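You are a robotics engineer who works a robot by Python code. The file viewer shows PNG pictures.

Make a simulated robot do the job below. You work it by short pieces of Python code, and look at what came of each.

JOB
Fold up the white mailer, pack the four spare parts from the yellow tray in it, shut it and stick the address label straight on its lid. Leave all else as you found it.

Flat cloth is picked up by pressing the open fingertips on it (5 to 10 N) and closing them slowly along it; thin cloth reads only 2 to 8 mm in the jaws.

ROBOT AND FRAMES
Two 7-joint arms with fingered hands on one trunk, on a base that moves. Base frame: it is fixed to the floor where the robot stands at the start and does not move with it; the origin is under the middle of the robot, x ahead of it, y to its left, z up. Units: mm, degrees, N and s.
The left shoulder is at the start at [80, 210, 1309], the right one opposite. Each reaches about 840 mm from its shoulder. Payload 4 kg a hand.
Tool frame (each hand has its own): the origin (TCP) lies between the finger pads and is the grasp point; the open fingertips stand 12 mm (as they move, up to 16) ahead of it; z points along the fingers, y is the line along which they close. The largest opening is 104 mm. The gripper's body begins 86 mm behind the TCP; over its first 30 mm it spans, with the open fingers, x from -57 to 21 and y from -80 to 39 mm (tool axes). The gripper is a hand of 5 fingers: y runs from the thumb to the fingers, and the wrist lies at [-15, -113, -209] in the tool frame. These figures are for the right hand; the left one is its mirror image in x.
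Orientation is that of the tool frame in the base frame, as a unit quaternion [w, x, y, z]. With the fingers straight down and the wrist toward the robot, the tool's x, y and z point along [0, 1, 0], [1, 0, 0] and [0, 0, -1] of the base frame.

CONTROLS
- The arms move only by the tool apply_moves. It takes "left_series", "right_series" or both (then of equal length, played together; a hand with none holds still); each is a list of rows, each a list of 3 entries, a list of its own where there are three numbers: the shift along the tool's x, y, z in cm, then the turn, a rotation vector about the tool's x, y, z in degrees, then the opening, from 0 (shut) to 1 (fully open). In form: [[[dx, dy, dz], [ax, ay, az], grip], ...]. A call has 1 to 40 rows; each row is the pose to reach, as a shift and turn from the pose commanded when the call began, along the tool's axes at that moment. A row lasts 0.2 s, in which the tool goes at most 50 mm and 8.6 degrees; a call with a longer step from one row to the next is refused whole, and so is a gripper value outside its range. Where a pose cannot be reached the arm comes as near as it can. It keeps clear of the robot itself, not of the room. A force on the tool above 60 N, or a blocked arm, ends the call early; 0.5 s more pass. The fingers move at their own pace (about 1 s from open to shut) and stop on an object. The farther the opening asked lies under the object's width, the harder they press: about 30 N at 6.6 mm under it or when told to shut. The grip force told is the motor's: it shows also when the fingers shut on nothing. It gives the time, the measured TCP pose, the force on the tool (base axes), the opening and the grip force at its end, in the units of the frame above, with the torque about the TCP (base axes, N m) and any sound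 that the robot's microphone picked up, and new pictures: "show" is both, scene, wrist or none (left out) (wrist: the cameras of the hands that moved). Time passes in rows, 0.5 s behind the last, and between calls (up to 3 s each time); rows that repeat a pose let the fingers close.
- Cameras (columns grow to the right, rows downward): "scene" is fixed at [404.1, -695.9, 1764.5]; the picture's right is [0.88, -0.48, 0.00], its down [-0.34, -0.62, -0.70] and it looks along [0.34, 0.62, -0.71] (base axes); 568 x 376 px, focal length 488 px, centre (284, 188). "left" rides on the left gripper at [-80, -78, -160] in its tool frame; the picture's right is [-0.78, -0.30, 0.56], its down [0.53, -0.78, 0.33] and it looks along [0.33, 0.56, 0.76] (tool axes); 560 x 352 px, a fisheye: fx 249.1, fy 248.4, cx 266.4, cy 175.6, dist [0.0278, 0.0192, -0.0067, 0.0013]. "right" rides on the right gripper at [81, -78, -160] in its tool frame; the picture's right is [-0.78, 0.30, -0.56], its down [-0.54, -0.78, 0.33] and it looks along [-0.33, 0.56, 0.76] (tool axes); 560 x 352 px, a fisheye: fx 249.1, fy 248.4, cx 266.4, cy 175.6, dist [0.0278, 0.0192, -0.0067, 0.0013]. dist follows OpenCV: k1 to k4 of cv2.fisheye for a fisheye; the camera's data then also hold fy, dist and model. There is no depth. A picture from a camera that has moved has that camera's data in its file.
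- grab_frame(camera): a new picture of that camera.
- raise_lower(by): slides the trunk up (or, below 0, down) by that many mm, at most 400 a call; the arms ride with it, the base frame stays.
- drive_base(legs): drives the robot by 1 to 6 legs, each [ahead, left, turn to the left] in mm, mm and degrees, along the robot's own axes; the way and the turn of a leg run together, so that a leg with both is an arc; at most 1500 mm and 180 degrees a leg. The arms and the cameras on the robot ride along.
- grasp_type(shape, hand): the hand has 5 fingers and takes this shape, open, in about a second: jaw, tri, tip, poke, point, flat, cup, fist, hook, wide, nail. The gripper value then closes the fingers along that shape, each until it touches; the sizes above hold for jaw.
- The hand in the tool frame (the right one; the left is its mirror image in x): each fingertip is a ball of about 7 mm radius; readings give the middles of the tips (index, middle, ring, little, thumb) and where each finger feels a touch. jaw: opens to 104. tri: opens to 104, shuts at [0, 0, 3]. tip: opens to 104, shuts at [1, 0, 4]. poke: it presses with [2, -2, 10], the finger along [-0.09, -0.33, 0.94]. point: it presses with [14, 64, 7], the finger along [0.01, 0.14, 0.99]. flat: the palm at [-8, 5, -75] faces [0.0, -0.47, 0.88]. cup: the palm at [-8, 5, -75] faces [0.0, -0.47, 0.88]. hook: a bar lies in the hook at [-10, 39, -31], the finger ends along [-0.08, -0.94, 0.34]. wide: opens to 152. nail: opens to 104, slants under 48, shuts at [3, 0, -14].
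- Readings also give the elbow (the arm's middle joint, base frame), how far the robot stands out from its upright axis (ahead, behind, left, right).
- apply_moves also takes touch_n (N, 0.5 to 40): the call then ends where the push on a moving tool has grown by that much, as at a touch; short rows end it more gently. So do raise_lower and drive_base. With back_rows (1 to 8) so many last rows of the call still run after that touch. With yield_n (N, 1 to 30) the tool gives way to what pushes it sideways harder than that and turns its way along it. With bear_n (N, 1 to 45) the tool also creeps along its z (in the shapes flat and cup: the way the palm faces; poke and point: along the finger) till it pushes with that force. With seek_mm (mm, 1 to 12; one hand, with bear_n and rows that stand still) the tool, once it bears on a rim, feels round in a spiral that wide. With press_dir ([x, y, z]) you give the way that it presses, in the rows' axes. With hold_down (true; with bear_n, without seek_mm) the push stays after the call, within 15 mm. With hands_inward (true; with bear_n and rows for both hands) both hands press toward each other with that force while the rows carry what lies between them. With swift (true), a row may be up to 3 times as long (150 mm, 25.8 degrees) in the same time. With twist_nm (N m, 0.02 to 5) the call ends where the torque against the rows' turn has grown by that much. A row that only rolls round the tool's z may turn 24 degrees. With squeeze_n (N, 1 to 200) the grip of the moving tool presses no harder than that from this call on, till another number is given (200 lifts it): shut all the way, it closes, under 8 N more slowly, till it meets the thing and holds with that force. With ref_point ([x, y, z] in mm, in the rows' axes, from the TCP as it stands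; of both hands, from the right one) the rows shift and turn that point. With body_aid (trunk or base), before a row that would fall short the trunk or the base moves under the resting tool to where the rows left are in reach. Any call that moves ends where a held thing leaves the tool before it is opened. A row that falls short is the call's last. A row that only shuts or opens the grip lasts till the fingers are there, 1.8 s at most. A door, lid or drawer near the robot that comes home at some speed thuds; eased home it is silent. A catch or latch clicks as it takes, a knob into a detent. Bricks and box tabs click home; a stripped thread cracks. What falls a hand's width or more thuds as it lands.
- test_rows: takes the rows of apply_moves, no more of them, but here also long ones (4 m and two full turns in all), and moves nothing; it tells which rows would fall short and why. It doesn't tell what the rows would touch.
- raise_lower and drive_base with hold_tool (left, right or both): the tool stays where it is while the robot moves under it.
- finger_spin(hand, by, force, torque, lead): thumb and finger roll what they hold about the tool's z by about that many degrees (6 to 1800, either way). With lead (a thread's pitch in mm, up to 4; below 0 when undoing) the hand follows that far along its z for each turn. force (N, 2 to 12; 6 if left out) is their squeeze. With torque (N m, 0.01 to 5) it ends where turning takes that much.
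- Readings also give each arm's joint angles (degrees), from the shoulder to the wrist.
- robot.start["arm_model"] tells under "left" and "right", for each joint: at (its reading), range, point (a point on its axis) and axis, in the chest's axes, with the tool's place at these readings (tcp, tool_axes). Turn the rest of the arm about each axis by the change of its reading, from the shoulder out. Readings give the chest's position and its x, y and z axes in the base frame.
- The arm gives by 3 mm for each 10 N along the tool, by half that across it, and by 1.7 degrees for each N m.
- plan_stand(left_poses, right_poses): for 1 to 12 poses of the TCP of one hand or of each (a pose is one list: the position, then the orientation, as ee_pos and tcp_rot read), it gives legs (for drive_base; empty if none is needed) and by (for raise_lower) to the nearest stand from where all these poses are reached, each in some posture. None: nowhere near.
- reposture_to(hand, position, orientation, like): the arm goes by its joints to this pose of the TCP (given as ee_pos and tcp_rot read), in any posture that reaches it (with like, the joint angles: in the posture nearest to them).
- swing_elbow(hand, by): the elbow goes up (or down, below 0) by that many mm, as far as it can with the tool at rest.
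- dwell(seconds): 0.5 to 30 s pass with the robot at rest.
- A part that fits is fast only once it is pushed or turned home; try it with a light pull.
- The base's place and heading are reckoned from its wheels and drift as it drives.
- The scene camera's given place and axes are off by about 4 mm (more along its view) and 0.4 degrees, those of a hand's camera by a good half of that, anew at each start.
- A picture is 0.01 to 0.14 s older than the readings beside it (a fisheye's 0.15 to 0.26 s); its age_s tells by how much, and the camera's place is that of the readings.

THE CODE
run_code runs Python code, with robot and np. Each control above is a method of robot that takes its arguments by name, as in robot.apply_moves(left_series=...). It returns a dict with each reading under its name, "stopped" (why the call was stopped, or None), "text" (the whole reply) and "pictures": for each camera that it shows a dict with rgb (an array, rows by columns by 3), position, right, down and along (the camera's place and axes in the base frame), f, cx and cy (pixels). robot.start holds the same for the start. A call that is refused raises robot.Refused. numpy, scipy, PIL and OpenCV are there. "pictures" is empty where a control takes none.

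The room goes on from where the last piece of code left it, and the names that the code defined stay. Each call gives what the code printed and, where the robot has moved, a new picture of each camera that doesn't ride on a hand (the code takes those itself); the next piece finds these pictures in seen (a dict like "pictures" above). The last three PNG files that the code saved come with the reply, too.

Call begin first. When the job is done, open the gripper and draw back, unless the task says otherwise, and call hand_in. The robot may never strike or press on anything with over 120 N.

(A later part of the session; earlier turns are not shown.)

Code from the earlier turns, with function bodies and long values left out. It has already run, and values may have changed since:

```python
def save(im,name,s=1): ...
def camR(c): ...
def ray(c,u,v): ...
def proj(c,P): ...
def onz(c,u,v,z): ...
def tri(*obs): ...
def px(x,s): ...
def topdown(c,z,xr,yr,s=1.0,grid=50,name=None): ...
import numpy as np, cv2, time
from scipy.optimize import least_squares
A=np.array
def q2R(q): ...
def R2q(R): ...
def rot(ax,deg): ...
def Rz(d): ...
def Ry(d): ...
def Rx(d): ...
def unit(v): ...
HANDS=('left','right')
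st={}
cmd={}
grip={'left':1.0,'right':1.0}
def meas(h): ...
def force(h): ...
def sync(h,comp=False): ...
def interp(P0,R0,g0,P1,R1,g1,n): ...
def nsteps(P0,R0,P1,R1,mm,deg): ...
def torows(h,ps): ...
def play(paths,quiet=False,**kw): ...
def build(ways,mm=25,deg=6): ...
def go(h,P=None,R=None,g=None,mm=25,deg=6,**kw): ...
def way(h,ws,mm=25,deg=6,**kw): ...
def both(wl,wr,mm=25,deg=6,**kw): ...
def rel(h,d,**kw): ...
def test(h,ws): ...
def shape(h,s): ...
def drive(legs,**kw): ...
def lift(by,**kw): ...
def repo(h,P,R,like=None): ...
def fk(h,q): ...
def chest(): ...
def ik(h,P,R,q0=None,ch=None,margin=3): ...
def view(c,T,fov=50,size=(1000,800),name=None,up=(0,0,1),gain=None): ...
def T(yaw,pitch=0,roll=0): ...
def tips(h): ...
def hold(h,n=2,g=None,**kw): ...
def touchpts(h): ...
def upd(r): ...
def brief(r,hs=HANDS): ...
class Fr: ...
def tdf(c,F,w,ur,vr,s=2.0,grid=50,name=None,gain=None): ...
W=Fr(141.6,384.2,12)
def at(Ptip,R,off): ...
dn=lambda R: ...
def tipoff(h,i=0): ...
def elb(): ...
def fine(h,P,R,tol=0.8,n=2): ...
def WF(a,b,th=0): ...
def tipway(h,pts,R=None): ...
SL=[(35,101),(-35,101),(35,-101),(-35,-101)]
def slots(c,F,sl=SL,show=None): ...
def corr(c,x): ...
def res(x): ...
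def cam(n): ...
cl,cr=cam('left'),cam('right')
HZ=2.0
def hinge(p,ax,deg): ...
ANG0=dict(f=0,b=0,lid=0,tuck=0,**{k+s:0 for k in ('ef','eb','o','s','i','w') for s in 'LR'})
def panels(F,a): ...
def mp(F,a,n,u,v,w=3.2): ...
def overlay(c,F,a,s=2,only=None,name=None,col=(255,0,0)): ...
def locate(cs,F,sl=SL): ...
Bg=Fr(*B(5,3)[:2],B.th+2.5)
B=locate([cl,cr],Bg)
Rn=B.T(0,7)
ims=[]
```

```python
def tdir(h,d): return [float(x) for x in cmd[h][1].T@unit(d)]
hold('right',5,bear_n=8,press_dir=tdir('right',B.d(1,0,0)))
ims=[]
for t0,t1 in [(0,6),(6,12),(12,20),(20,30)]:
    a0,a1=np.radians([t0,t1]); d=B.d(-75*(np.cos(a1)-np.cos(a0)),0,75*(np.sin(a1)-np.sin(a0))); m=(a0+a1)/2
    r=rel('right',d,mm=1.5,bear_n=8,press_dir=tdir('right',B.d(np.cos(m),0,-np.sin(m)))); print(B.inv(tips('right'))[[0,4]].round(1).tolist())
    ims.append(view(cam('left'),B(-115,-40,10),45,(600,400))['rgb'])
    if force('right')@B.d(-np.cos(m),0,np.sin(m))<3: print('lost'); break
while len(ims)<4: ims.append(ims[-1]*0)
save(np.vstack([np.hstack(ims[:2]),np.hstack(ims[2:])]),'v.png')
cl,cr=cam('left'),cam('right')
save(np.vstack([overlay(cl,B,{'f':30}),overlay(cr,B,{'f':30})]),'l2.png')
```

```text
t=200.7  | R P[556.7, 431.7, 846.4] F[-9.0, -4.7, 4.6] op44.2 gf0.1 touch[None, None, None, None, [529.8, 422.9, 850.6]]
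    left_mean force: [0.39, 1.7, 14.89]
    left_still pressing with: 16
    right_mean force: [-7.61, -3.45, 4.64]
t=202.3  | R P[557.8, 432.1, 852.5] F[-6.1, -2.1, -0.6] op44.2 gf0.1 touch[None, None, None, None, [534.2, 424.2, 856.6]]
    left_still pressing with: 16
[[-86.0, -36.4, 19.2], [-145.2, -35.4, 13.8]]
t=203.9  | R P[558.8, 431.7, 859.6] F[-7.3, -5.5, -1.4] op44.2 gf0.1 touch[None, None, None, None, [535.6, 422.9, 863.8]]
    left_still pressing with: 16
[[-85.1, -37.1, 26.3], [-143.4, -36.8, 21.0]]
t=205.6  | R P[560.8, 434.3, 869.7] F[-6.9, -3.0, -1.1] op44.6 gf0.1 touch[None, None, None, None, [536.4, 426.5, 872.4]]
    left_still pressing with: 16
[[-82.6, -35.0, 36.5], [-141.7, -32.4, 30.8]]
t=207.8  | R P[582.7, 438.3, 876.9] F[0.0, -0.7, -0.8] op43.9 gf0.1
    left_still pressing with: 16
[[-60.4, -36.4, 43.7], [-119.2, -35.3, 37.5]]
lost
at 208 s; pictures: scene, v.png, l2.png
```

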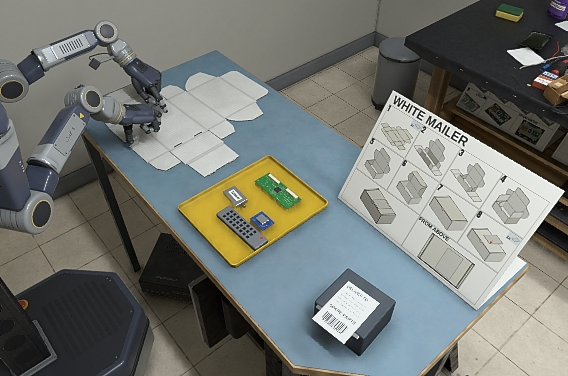

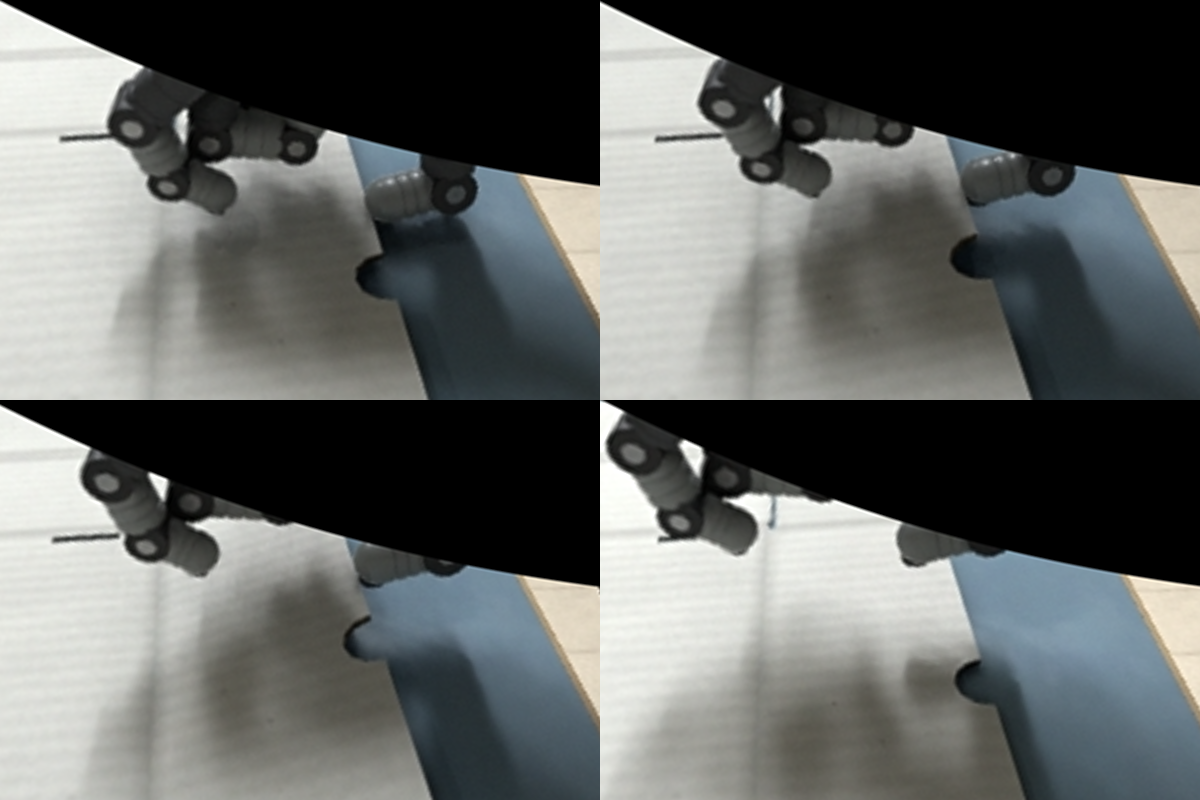

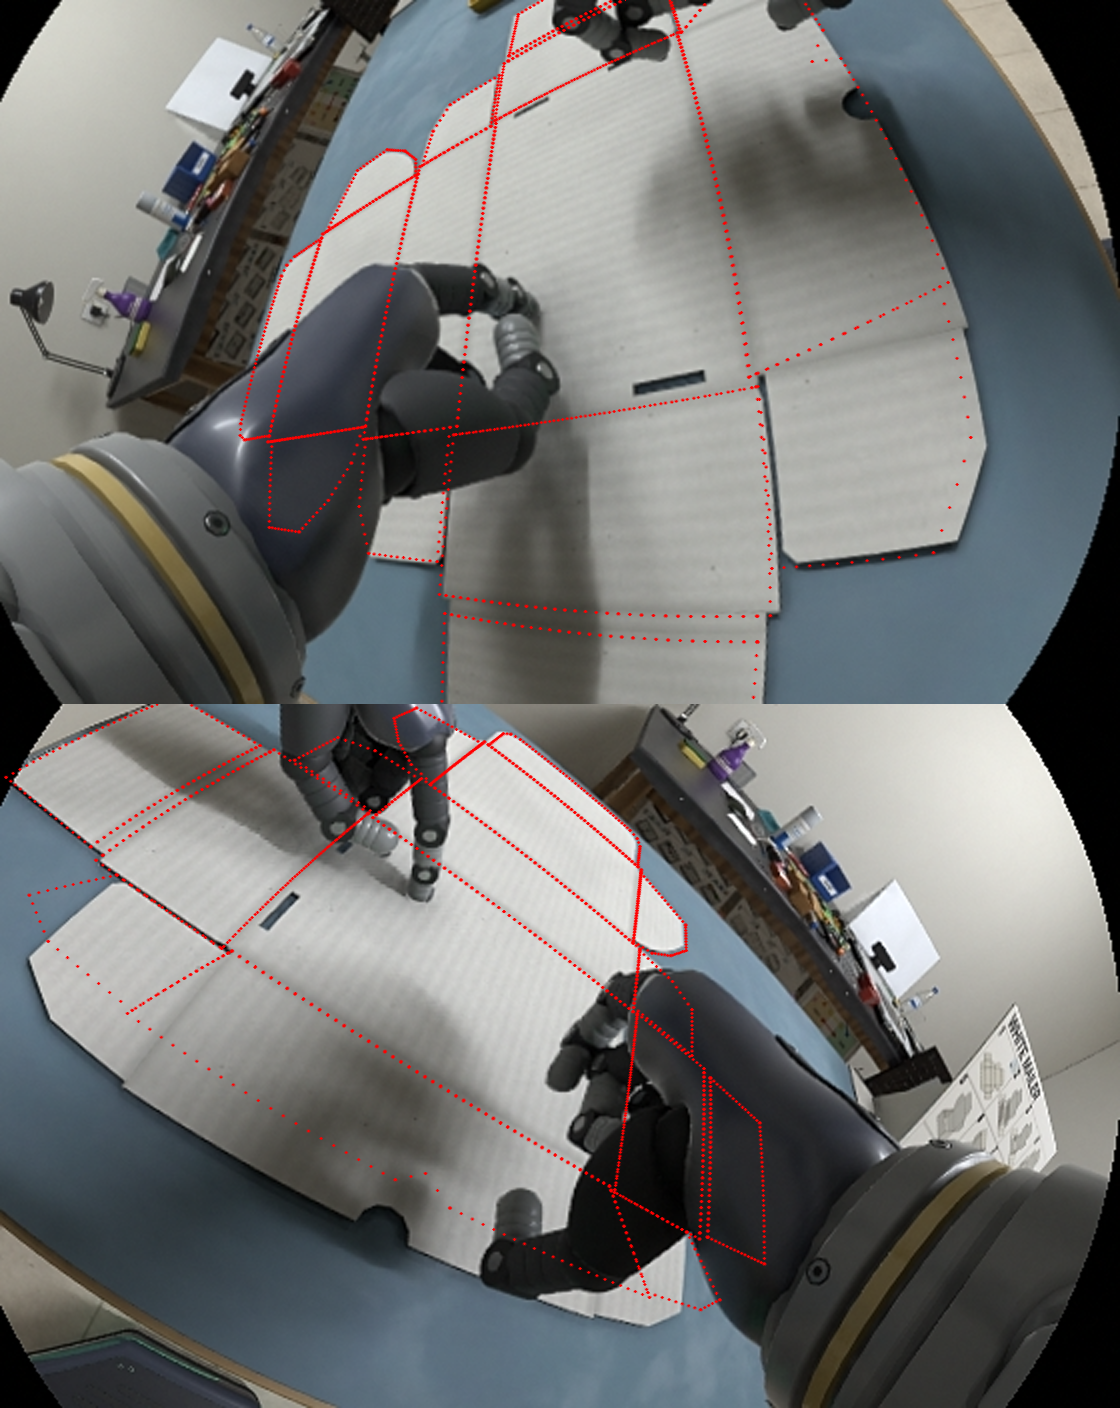

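```python
def fit(F,a,obs,free,pose=False):
    "obs: (cam,panel,u,v,px,py[,w]) in 2x pixels"
    def mk(x):
        aa={**a,**dict(zip(free,x))}; FF=Fr(*F(x[-3],x[-2])[:2],F.th+x[-1]) if pose else F; return FF,aa
    def f(x):
        FF,aa=mk(x); return np.concatenate([proj(o[0],mp(FF,aa,o[1],o[2],o[3],*o[6:]))-px(A(o[4:6],float),2) for o in obs])
    s=least_squares(f,[a.get(k,0) for k in free]+([0,0,0] if pose else [])); FF,aa=mk(s.x)
    print({k:round(float(aa[k]),1) for k in free},FF,'res',s.fun.round(1)); return FF,aa
B=locate([cl,cr],B)
_,a=fit(B,{},[(cr,'f',-139.5,104.5,123,385),(cl,'f',-139.5,104.5,968,328)],['f'])
```

```text
slots 3 shift [ 1.  -0.   0.6] res 1.6
{'f': 0.5} Fr(659.5,495.6,14.6) res [-1.6  0.4 -2.5 -0.8]
at 208 s; pictures: none, as the robot has not moved
```

```python
rel('left',[0,0,50],quiet=True)
rel('right',B.d(0,-60,60),quiet=True)
shape('right','point')
def notch_pull(B,Bn):
    Rl=B.T(-10,5); Rr=B.T(10,5)
    for h in HANDS: sync(h)
    both([(at(B(82,182,60),Rl,tipoff('left')),Rl)],[(at(B(82,-182,60),Rr,tipoff('right')),Rr)],quiet=True)
    fine('left',at(B(80,180,15),Rl,tipoff('left')),Rl); fine('right',at(B(80,-180,15),Rr,tipoff('right')),Rr)
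    for h in HANDS:
        rel(h,[0,0,-14],mm=1.5,touch_n=2.5); print(B.inv(tips(h)[0]))
    pd=[0,-0.09,0.99]
    both(tipway('left',[B(73,174),Bn(73,174)]),tipway('right',[B(73,-174),Bn(73,-174)]),mm=7,bear_n=2,press_dir=pd)
    both([(cmd['left'][0]+Bn.d(6,6,0),),(cmd['left'][0]+Bn.d(6,6,80),)],[(cmd['right'][0]+Bn.d(6,-6,0),),(cmd['right'][0]+Bn.d(6,-6,80),)],mm=12,quiet=True)
Bn=WF(432,0,0)
notch_pull(B,Bn); elb()
cl,cr=cam('left'),cam('right')
B=locate([cl,cr],Bn); print(B,W.inv(B.o))
save(np.vstack([overlay(cl,B,{}),overlay(cr,B,{})]),'l2.png')
```

```text
right point [[15.4, 67.2, -2.5], [-10.5, -7.3, -54.3], [-24.5, -10.2, -60.9], [-38.3, -11.3, -62.4], [18.1, 33.0, -27.9]] None
t=220.8 STOP:stopped in row 10 (left hand): the force on the tool changed by as much as was asked; the commanded pose now l | L P[626.7, 698.2, 849.8] F[-1.0, -0.6, 1.1] op0.0 gf0.1 touch[[689.8, 689.2, 848.4], None, None, None, None]
[ 78.8 179.6   5.7]
t=223.3 STOP:stopped in row 10 (right hand): the force on the tool changed by as much as was asked; the commanded pose now  | R P[730.0, 301.8, 850.3] F[-0.7, -0.1, 1.0] op0.1 gf0.1 touch[[781.4, 340.8, 849.8], None, None, None, None]
[  80.8 -180.5    5.6]
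t=227.4  | L P[535.2, 669.3, 850.8] F[0.6, 0.2, 2.4] op95.8 gf0.0 touch[[597.6, 660.5, 850.8], None, None, None, None] | R P[618.2, 281.3, 850.1] F[0.4, 0.6, 1.5] op0.1 gf0.1 touch[[667.5, 319.7, 850.6], None, None, None, None]
elbows [array([ 53., 203., 142.]), array([  61., -209.,  142.])]
slots 6 shift [-2.2  3.1 -0.5] res 2.5
Fr(561.4,476.6,11.5) [429.8   3.1   0. ]
at 229 s; pictures: scene, l2.png
```

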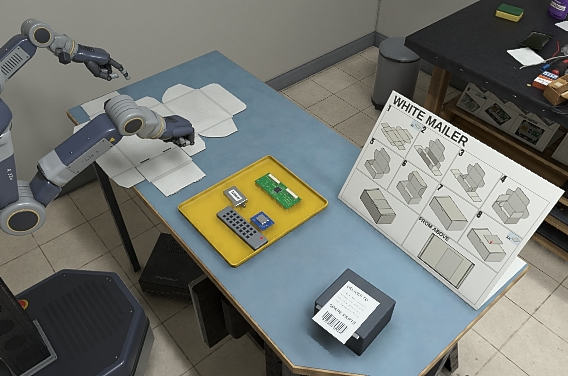

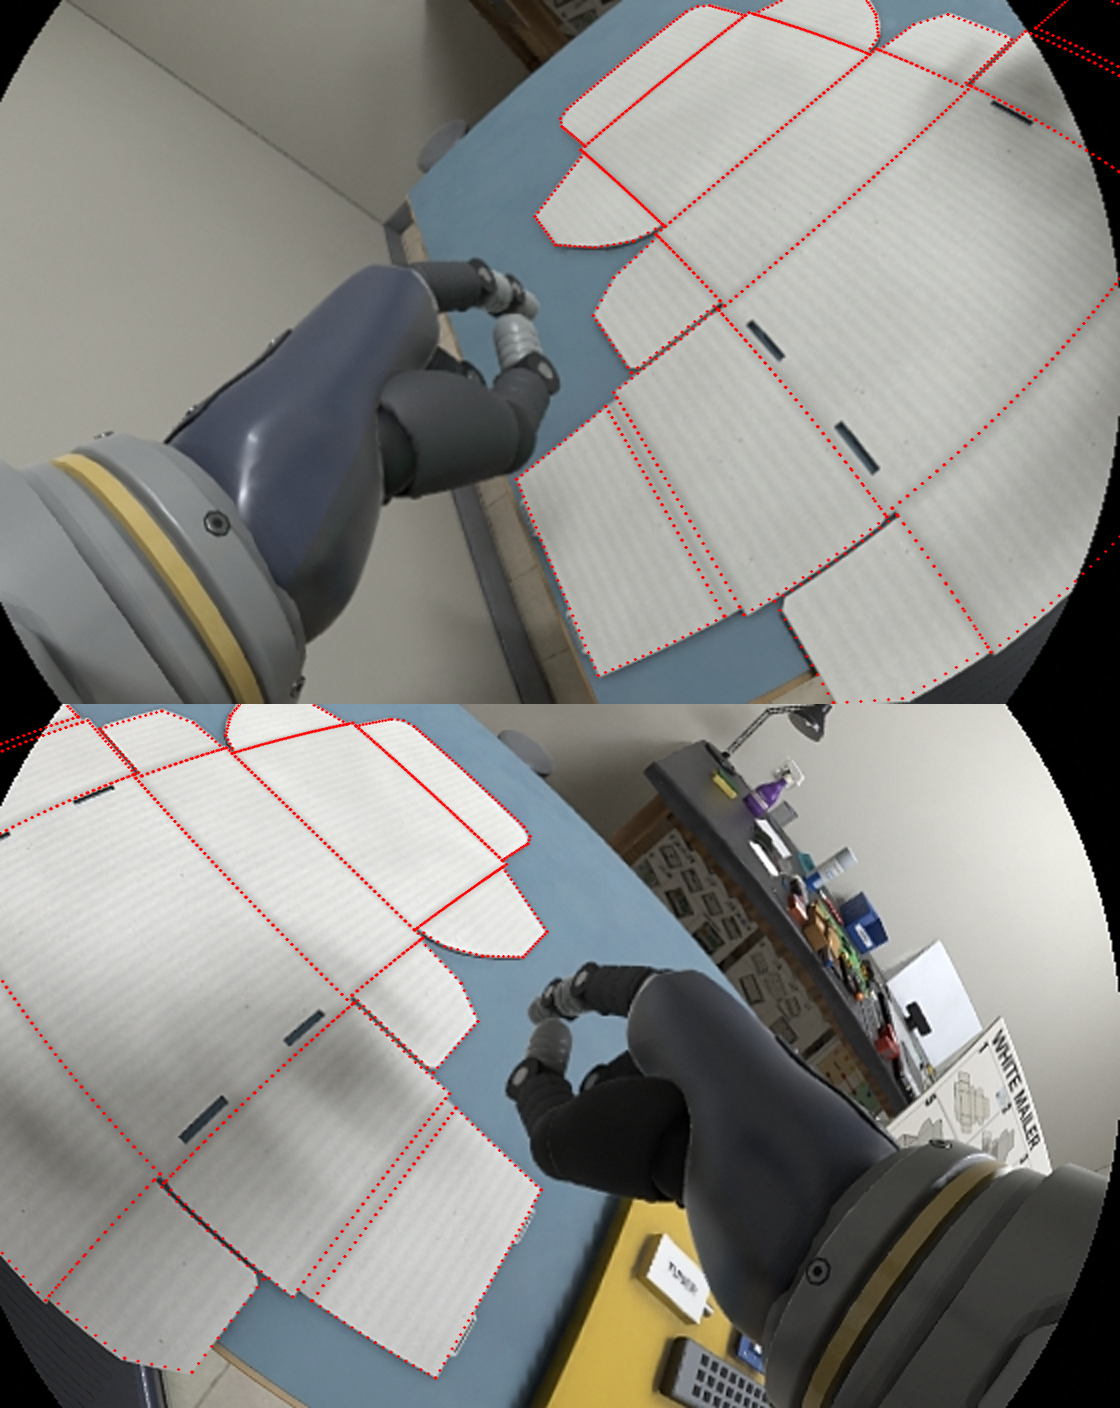

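```python
drive([[-90,0,0]],hold_tool='both')
cl,cr=cam('left'),cam('right'); B=locate([cl,cr],B); print(B)
def press(h,Ptip,R,f=10,hd=True,above=45):
    sync(h)
    go(h,at(Ptip+A([0,0,above+7]),R,tipoff(h)),R,quiet=True)
    fine(h,at(Ptip+A([0,0,14]),R,tipoff(h)),R)
    rel(h,[0,0,-14],mm=2,touch_n=3,quiet=True)
    return hold(h,5,bear_n=f,press_dir=dn(R),hold_down=hd)
press('left',B(42,50,3.5),B.T(-88,0),14)
go('right',B(-130,-60,90),B.T(5,15),quiet=True)
shape('right','nail'); hold('right',2,g=0.44,quiet=True)
Rn=B.T(0,28); TH_=tipoff('right',4); print(TH_)
test('right',[(at(B(-165,-35,30),Rn,TH_),Rn),(at(B(-165,-35,-14),Rn,TH_),Rn),(at(B(-128,-35,-14),Rn,TH_),Rn)]);
```

```text
t=232.1  | L P[538.4, 676.4, 927.2] F[0.3, 0.3, -0.4] op95.8 gf0.0 | R P[625.2, 276.8, 928.3] F[0.1, -0.4, 0.1] op96.3 gf0.1
base [53.5, 363.9, 12.2]
slots 6 shift [ 1.2 -0.1 -0.1] res 3.2
Fr(562.6,476.7,11.4)
t=238.7 STOP:stopped in row 7 (left hand): the force on the tool changed by as much as was asked; the commanded pose now li | L P[594.9, 597.6, 859.4] F[-0.5, 0.9, 1.6] op0.0 gf0.0 touch[[595.6, 533.2, 852.6], None, None, None, None]
t=240.2  | L P[596.4, 597.2, 854.5] F[-1.9, 5.2, 12.5] op0.0 gf0.0 touch[[596.6, 527.6, 852.4], None, None, None, None]
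    left_mean force: [-1.46, 3.55, 9.95]
    left_still pressing with: 14
    right_mean force: [0.03, -0.1, -0.12]
right nail [[-0.1, 58.0, 2.3], [-9.2, -3.3, -46.6], [-25.3, -7.9, -57.0], [-36.0, -8.5, -63.1], [1.5, -55.7, 2.1]] None
[  1.  -30.1 -13.8]
every row is in reach
right fingertips at the last pose, as now bent (base frame): [[494.0, 427.0, 864.0], [452.0, 408.0, 877.0], [448.0, 391.0, 884.0], [447.0, 380.0, 889.0], [442.0, 416.0, 836.0]]
at 246 s; pictures: scene
```

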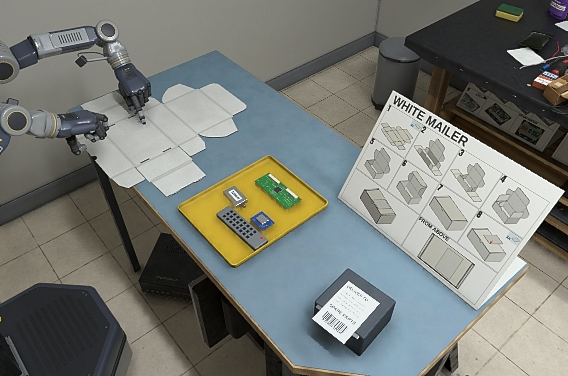

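```python
sync('right')
way('right',[(at(B(-165,-35,40),Rn,TH_),Rn),(at(B(-165,-35,-11),Rn,TH_),Rn)],mm=12,quiet=True)
fine('right',at(B(-160,-35,-11),Rn,TH_),Rn)
go('right',at(B(-127,-35,-11),Rn,TH_),Rn,mm=5,touch_n=4); print(B.inv(tips('right'))[[0,4]])
def fpt(th,r=61,off=10.5,v=-35):
    t=np.radians(th); return B(-66.5-r*np.cos(t)-off*np.sin(t),v,HZ+r*np.sin(t)-off*np.cos(t))
def ftan(th): t=np.radians(th); return B.d(np.sin(t),0,np.cos(t))
def farc(t0,t1,p0,p1,r=61,step=2.5):
    n=int(np.ceil(abs(t1-t0)/step)); ps=[]
    for t,p in zip(np.linspace(t0,t1,n+1)[1:],np.linspace(p0,p1,n+1)[1:]):
        R=B.T(0,p); ps.append((at(fpt(t,r),R,TH_),R,grip['right']))
    r_=play({'right':ps+[ps[-1]]*3},quiet=True); f=A(r_['right_mean force']); print(t1,'tan',(-f@ftan(t1)).round(1),B.R.T@f,B.inv(tips('right')[4]),touchpts('right'))
ims=[]
for t in range(0,90,15):
    farc(t,t+15,28-t*0.25,28-(t+15)*0.25)
cl,cr=cam('left'),cam('right')
save(np.vstack([overlay(cl,B,{'f':90}),overlay(cr,B,{'f':90})]),'l2.png')
```

```text
t=251.4  | R P[477.9, 423.3, 841.5] F[0.0, 0.1, -0.1] op43.8 gf0.1
    left_still pressing with: 14
[[ -73.1  -34.3   17.5]
 [-126.6  -34.5  -10.4]]
15 tan 1.9 [ 0.2  0.1 -2.1] [-131.   -34.7    8.7] [None, None, None, None, [442.8, 416.4, 864.3]]
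30 tan 2.5 [-1.8 -0.4 -1.9] [-126.2  -35.6   24.9] [None, None, None, None, [448.6, 417.3, 880.6]]
45 tan 3.8 [-3.1 -0.9 -2.3] [-118.4  -34.3   39.2] [None, None, None, None, [456.5, 420.6, 894.3]]
60 tan 6.9 [-7.1 -2.  -1.4] [-111.6  -34.9   50.7] [None, None, None, None, [463.3, 421.4, 905.7]]
75 tan 6.8 [-6.9 -0.9 -0.8] [-97.7 -34.2  60.1] [None, None, None, None, [479.0, 425.6, 913.8]]
90 tan 5.3 [-5.3 -0.8 -1.6] [-79.6 -35.   64.4] [None, None, None, None, [496.3, 427.8, 916.9]]
at 264 s; pictures: scene, l2.png
```

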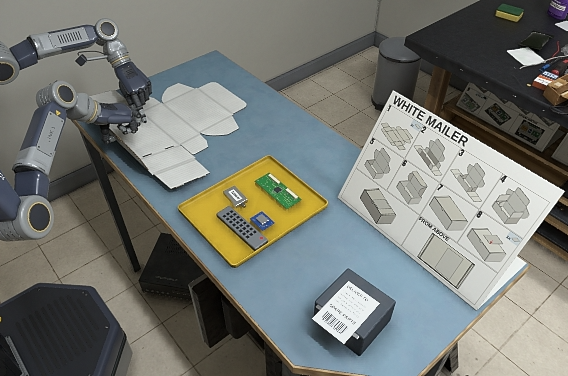

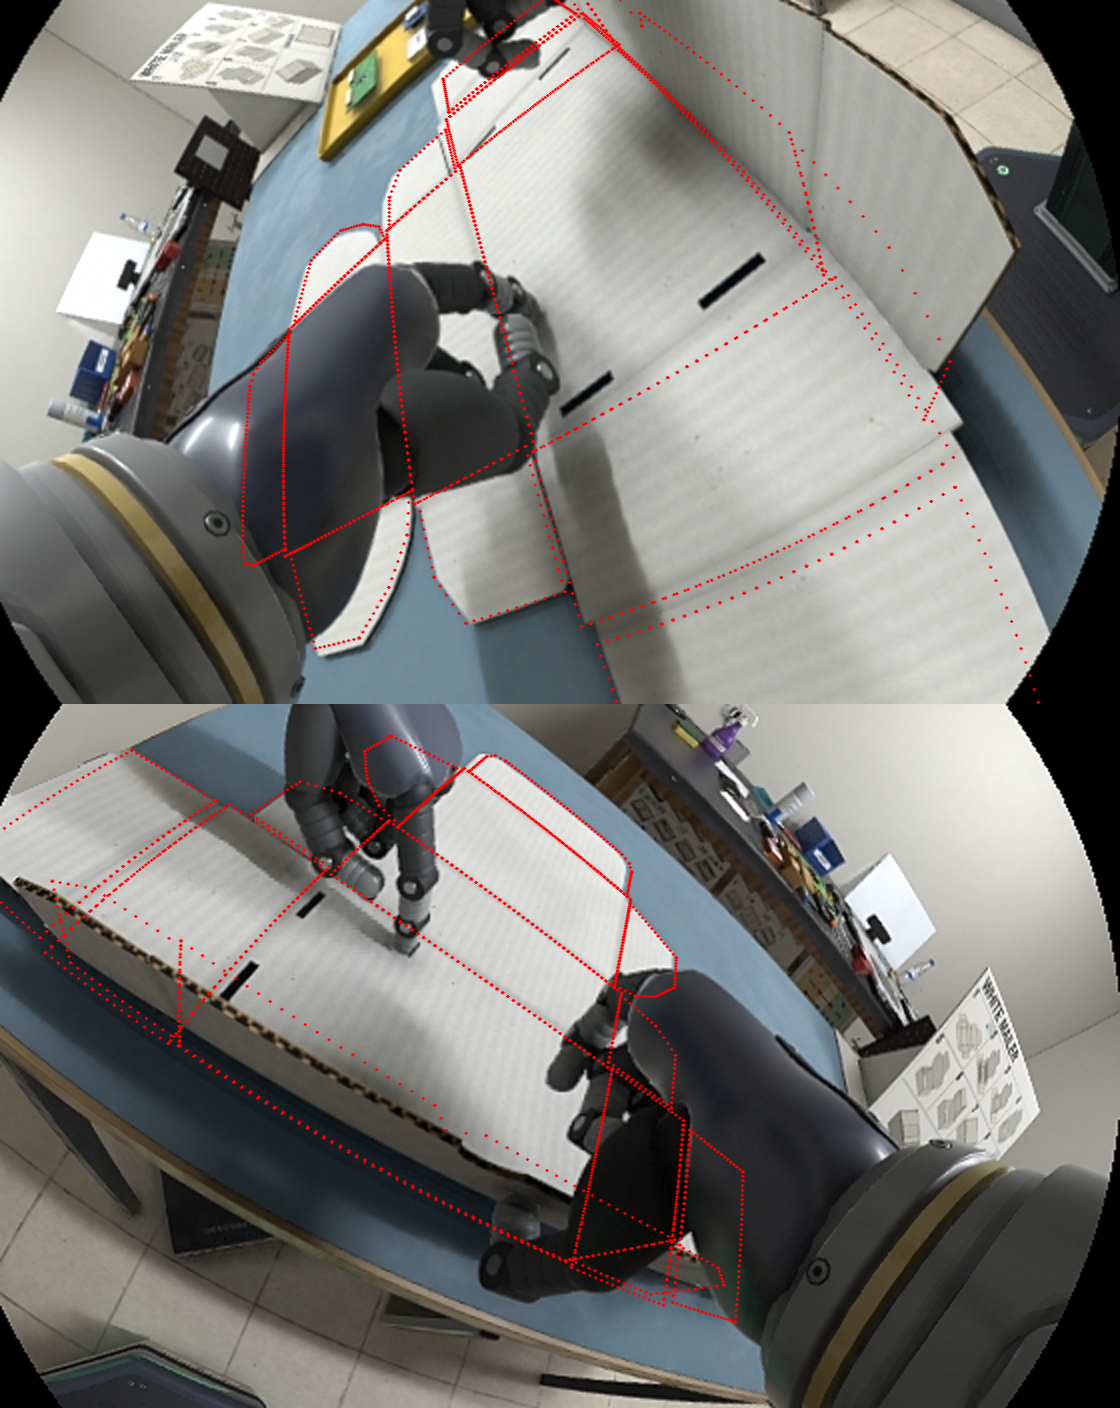

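```python
farc(90,60,5.5,12); farc(60,30,12,20); farc(30,10,20,25)
cl,cr=cam('left'),cam('right'); B=locate([cl,cr],B)
save(np.vstack([overlay(cl,B,{'f':30}),overlay(cr,B,{'f':30})]),'l2.png')
```

```text
60 tan 1.4 [-0.6  0.1 -1.7] [-105.8  -35.8   51.3] [None, None, None, None, [471.2, 422.2, 904.0]]
30 tan -0.1 [ 0.2 -0.  -0. ] [-127.8  -33.8   25.4] None
10 tan -0.7 [ 0.5 -0.1  0.6] [-130.5  -35.2    4.6] [None, [463.8, 408.9, 876.0], None, None, None]
slots 5 shift [ 4.7 -3.5  2. ] res 0.6
at 272 s; pictures: scene, l2.png
```

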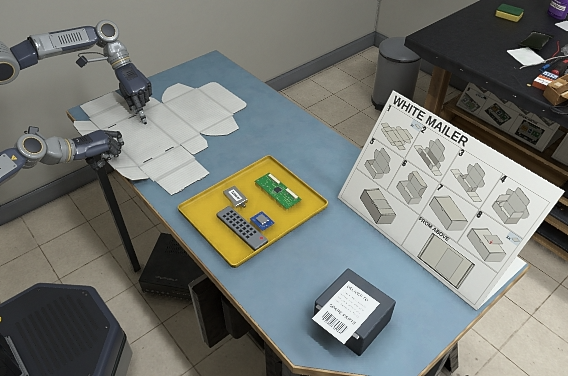

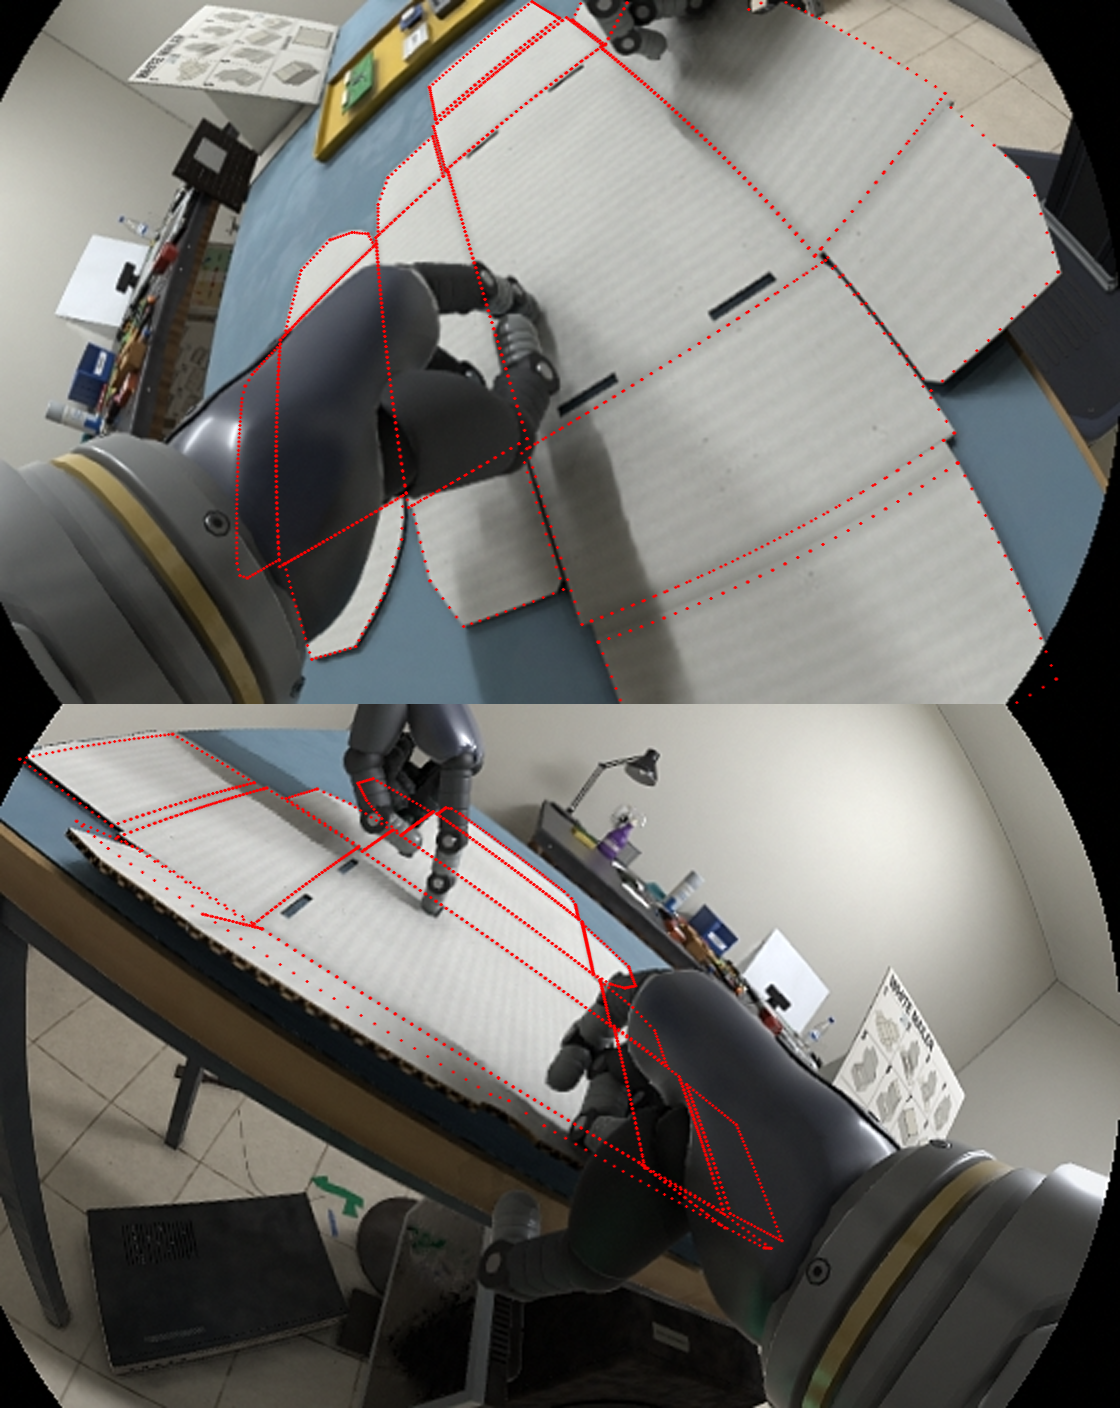

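```python
farc(10,28,25,22)
rel('left',[0,0,15],quiet=True)
press('left',B(20,42,3.5),B.T(-92,0),20,above=12)
def fpt(th,r=61,off=10.5,v=-28):
    t=np.radians(th); return B(-66.5-r*np.cos(t)-off*np.sin(t),v,HZ+r*np.sin(t)-off*np.cos(t))
sync('right')
for t0,t1,p0,p1 in [(28,60,22,12),(60,90,12,3),(90,110,3,-3),(110,125,-3,-8),(125,140,-8,-12)]: farc(t0,t1,p0,p1,r=60)
cl,cr=cam('left'),cam('right'); B=locate([cl,cr],B)
save(np.vstack([overlay(cl,B,{'f':135}),overlay(cr,B,{'f':135})]),'l2.png')
```

```text
28 tan -0.0 [0.1 0.1 0. ] [-126.6  -34.6   24.3] None
t=278.9 STOP:stopped in row 6 (left hand): the force on the tool changed by as much as was asked; the commanded pose now li | L P[580.3, 583.2, 859.7] F[-0.5, 0.8, 0.5] op0.1 gf0.0 touch[[580.0, 518.8, 853.9], None, None, None, None]
t=280.4  | L P[580.1, 585.6, 854.0] F[-3.3, 6.2, 17.7] op0.1 gf0.2 touch[[576.8, 515.8, 852.2], None, None, None, None]
    left_mean force: [-1.11, 4.4, 13.52]
    left_still pressing with: 20
    right_mean force: [0.07, -0.23, 0.13]
60 tan 2.8 [-1.9  0.6 -2.2] [-106.6  -30.7   48. ] [None, None, None, None, [476.5, 420.4, 900.1]]
90 tan 3.4 [-3.4  0.2 -1.8] [-78.4 -28.9  61.7] [None, None, None, None, [503.8, 429.1, 911.5]]
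110 tan 3.3 [-3.7 -0.2 -0.5] [-56.8 -29.6  65.2] [None, None, None, None, [525.4, 431.6, 907.1]]
125 tan 4.0 [-4.2  0.   1. ] [-42.6 -28.8  59.6] [None, None, None, None, [537.9, 433.9, 899.8]]
140 tan 7.0 [-6.3  1.1  3.8] [-30.5 -28.7  50.6] [None, None, None, None, [549.2, 436.5, 891.8]]
few slots 0 []
at 294 s; pictures: scene, l2.png
```

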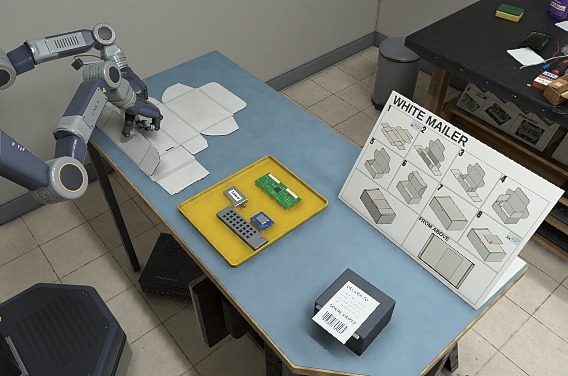

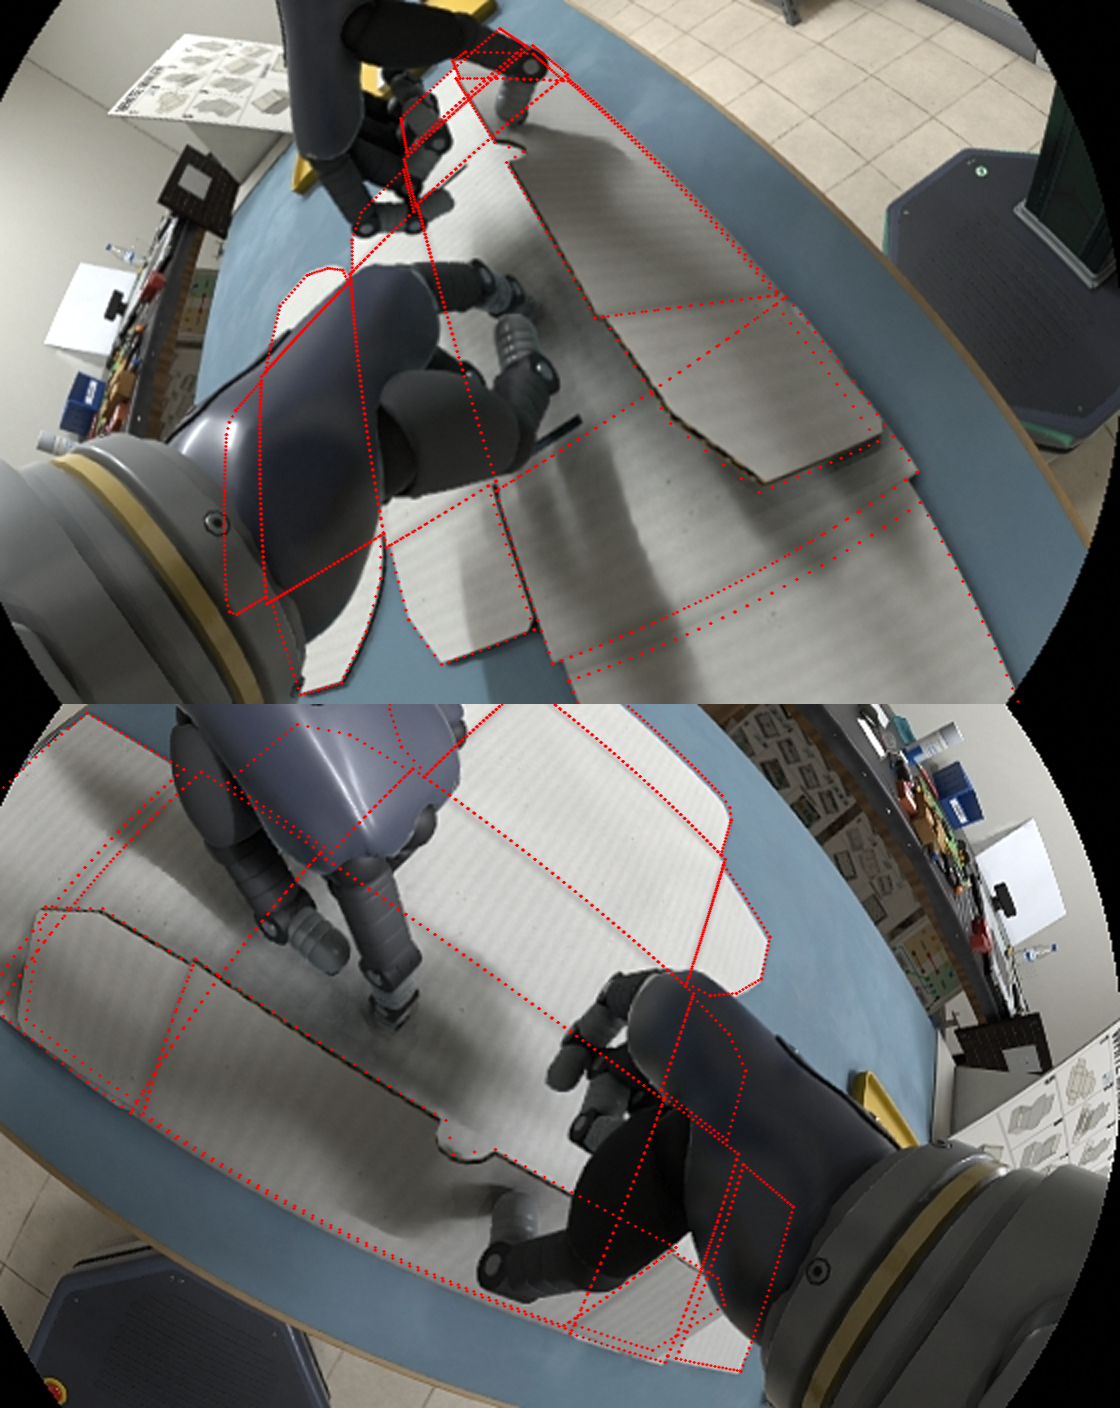

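```python
for t0,t1,p0,p1 in [(140,120,-12,-6),(120,100,-6,0),(100,80,0,5),(80,65,5,8)]: farc(t0,t1,p0,p1,r=60)
cl,cr=cam('left'),cam('right'); B=locate([cl,cr],B)
save(np.vstack([overlay(cl,B,{'f':90}),overlay(cr,B,{'f':90})]),'l2.png')
```

```text
120 tan 1.7 [-1.3 -0.7  1.1] [-47.2 -27.3  61.4] [None, None, None, None, [533.6, 434.4, 900.7]]
100 tan 0.6 [-0.6 -0.1  0.1] [-67.2 -28.1  64.7] None
80 tan -0.2 [ 0.2 -0.1  0.3] [-88.3 -28.7  60.3] [None, [518.0, 422.1, 923.1], None, None, None]
65 tan -1.2 [0.6 0.2 1.6] [-102.3  -30.5   53. ] [None, None, [505.5, 399.7, 923.5], None, None]
slots 3 shift [-1.1 -0.  -0. ] res 0.6
at 303 s; pictures: scene, l2.png
```

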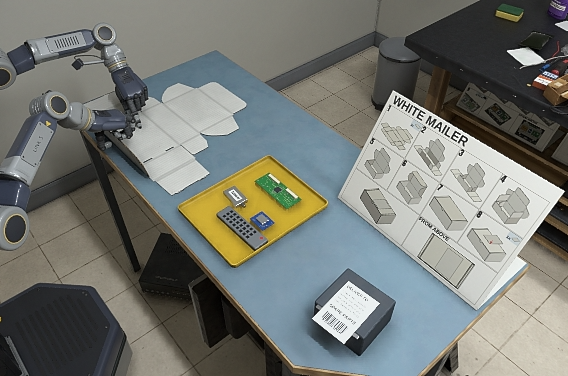

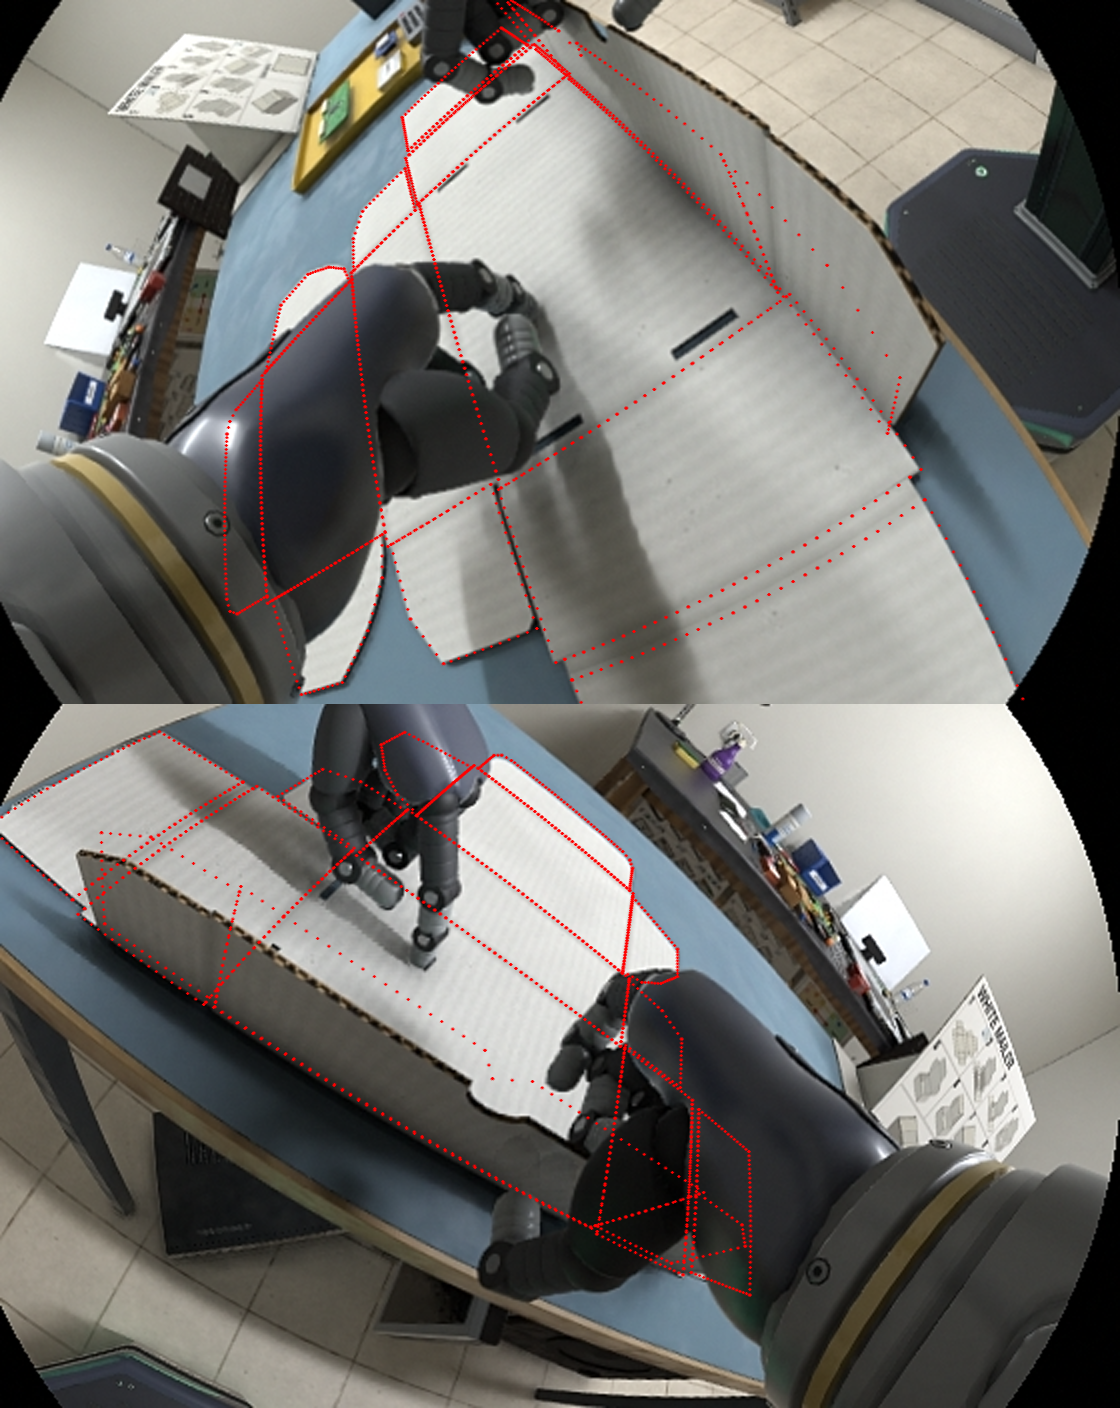

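```python
farc(65,88,8,3,r=60)
rel('right',B.d(-5,0,45),mm=8)
cl,cr=cam('left'),cam('right'); B=locate([cl,cr],B)
save(np.vstack([overlay(cl,B,{'f':90}),overlay(cr,B,{'f':90})]),'l2.png')
```

```text
88 tan -0.1 [ 0.1 -0.   0.2] [-80.7 -29.2  62.2] None
t=307.8  | R P[523.0, 433.4, 945.5] F[0.0, 1.3, 0.2] op45.1 gf0.0
    left_still pressing with: 20
slots 3 shift [ 0.4 -1.2 -0. ] res 0.9
at 308 s; pictures: scene, l2.png
```

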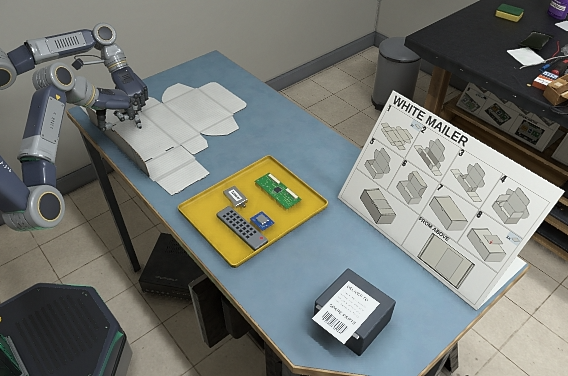

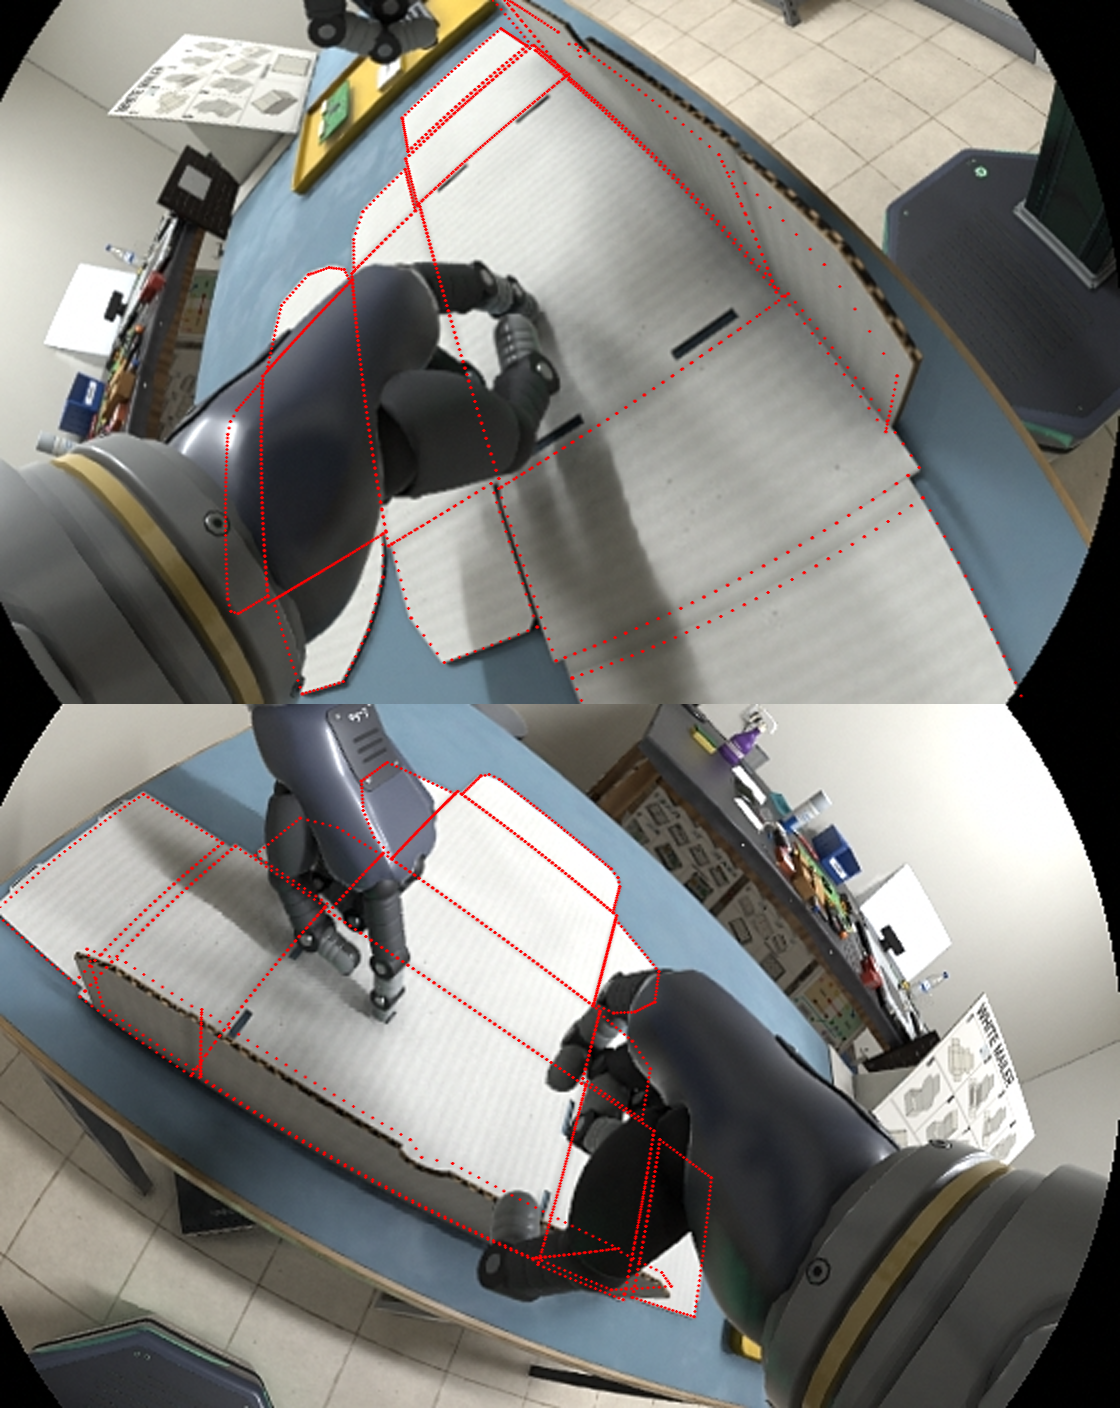

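```python
rel('left',[0,0,90],quiet=True)
rel('right',B.d(0,-10,30),quiet=True)
shape('right','jaw'); hold('right',2,g=0.4,quiet=True)
drive([[65,0,0]],hold_tool='both')
cl,cr=cam('left'),cam('right'); B=locate([cl,cr],B); print(B,st['chest position'])
Rl=B.T(-100,0)
test('left',[(at(B(108,70,60),Rl,tipoff('left')),Rl),(at(B(108,70,8),Rl,tipoff('left')),Rl)])
def pin1(al,f,r=52,v=-40,dp=0):
    "TCP pose pinching the front wall, floor lifted by al about the rear crease"
    a=np.radians(al); e=A([66.5-133*np.cos(a),HZ+133*np.sin(a)]); t=np.radians(f+al); p=e+r*A([-np.cos(t),np.sin(t)])
    return B(p[0],v,p[1]),B.T(0,90-(f+al)+dp)
test('right',[pin1(0,86)]+[pin1(al,86-al*0.5) for al in (20,40,55,70)]);
```

```text
right jaw [[5.9, 56.3, 4.1], [-10.3, 54.3, 3.4], [-26.9, 50.8, 2.2], [-43.3, 47.4, -14.4], [1.3, -57.6, 2.2]] None
t=315.1  | L P[579.6, 581.0, 932.1] F[-0.7, 0.8, -0.3] op0.0 gf0.0 | R P[523.9, 424.4, 973.9] F[-0.1, 0.0, 0.0] op42.4 gf0.1
base [108.1, 377.0, 12.0]
slots 6 shift [-1.6  0.9  0.1] res 1.1
Fr(565.7,473.4,13.5) [115.0, 378.7, 1290.0]
every row is in reach
left fingertips at the last pose, as now bent (base frame): [[654.0, 566.0, 858.0], [672.0, 637.0, 916.0], [687.0, 640.0, 920.0], [699.0, 641.0, 925.0], [648.0, 597.0, 885.0]]
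every row is in reach
right fingertips at the last pose, as now bent (base frame): [[643.0, 456.0, 1003.0], [647.0, 440.0, 1003.0], [653.0, 425.0, 1006.0], [664.0, 411.0, 1016.0], [598.0, 439.0, 1034.0]]
at 315 s; pictures: scene
```

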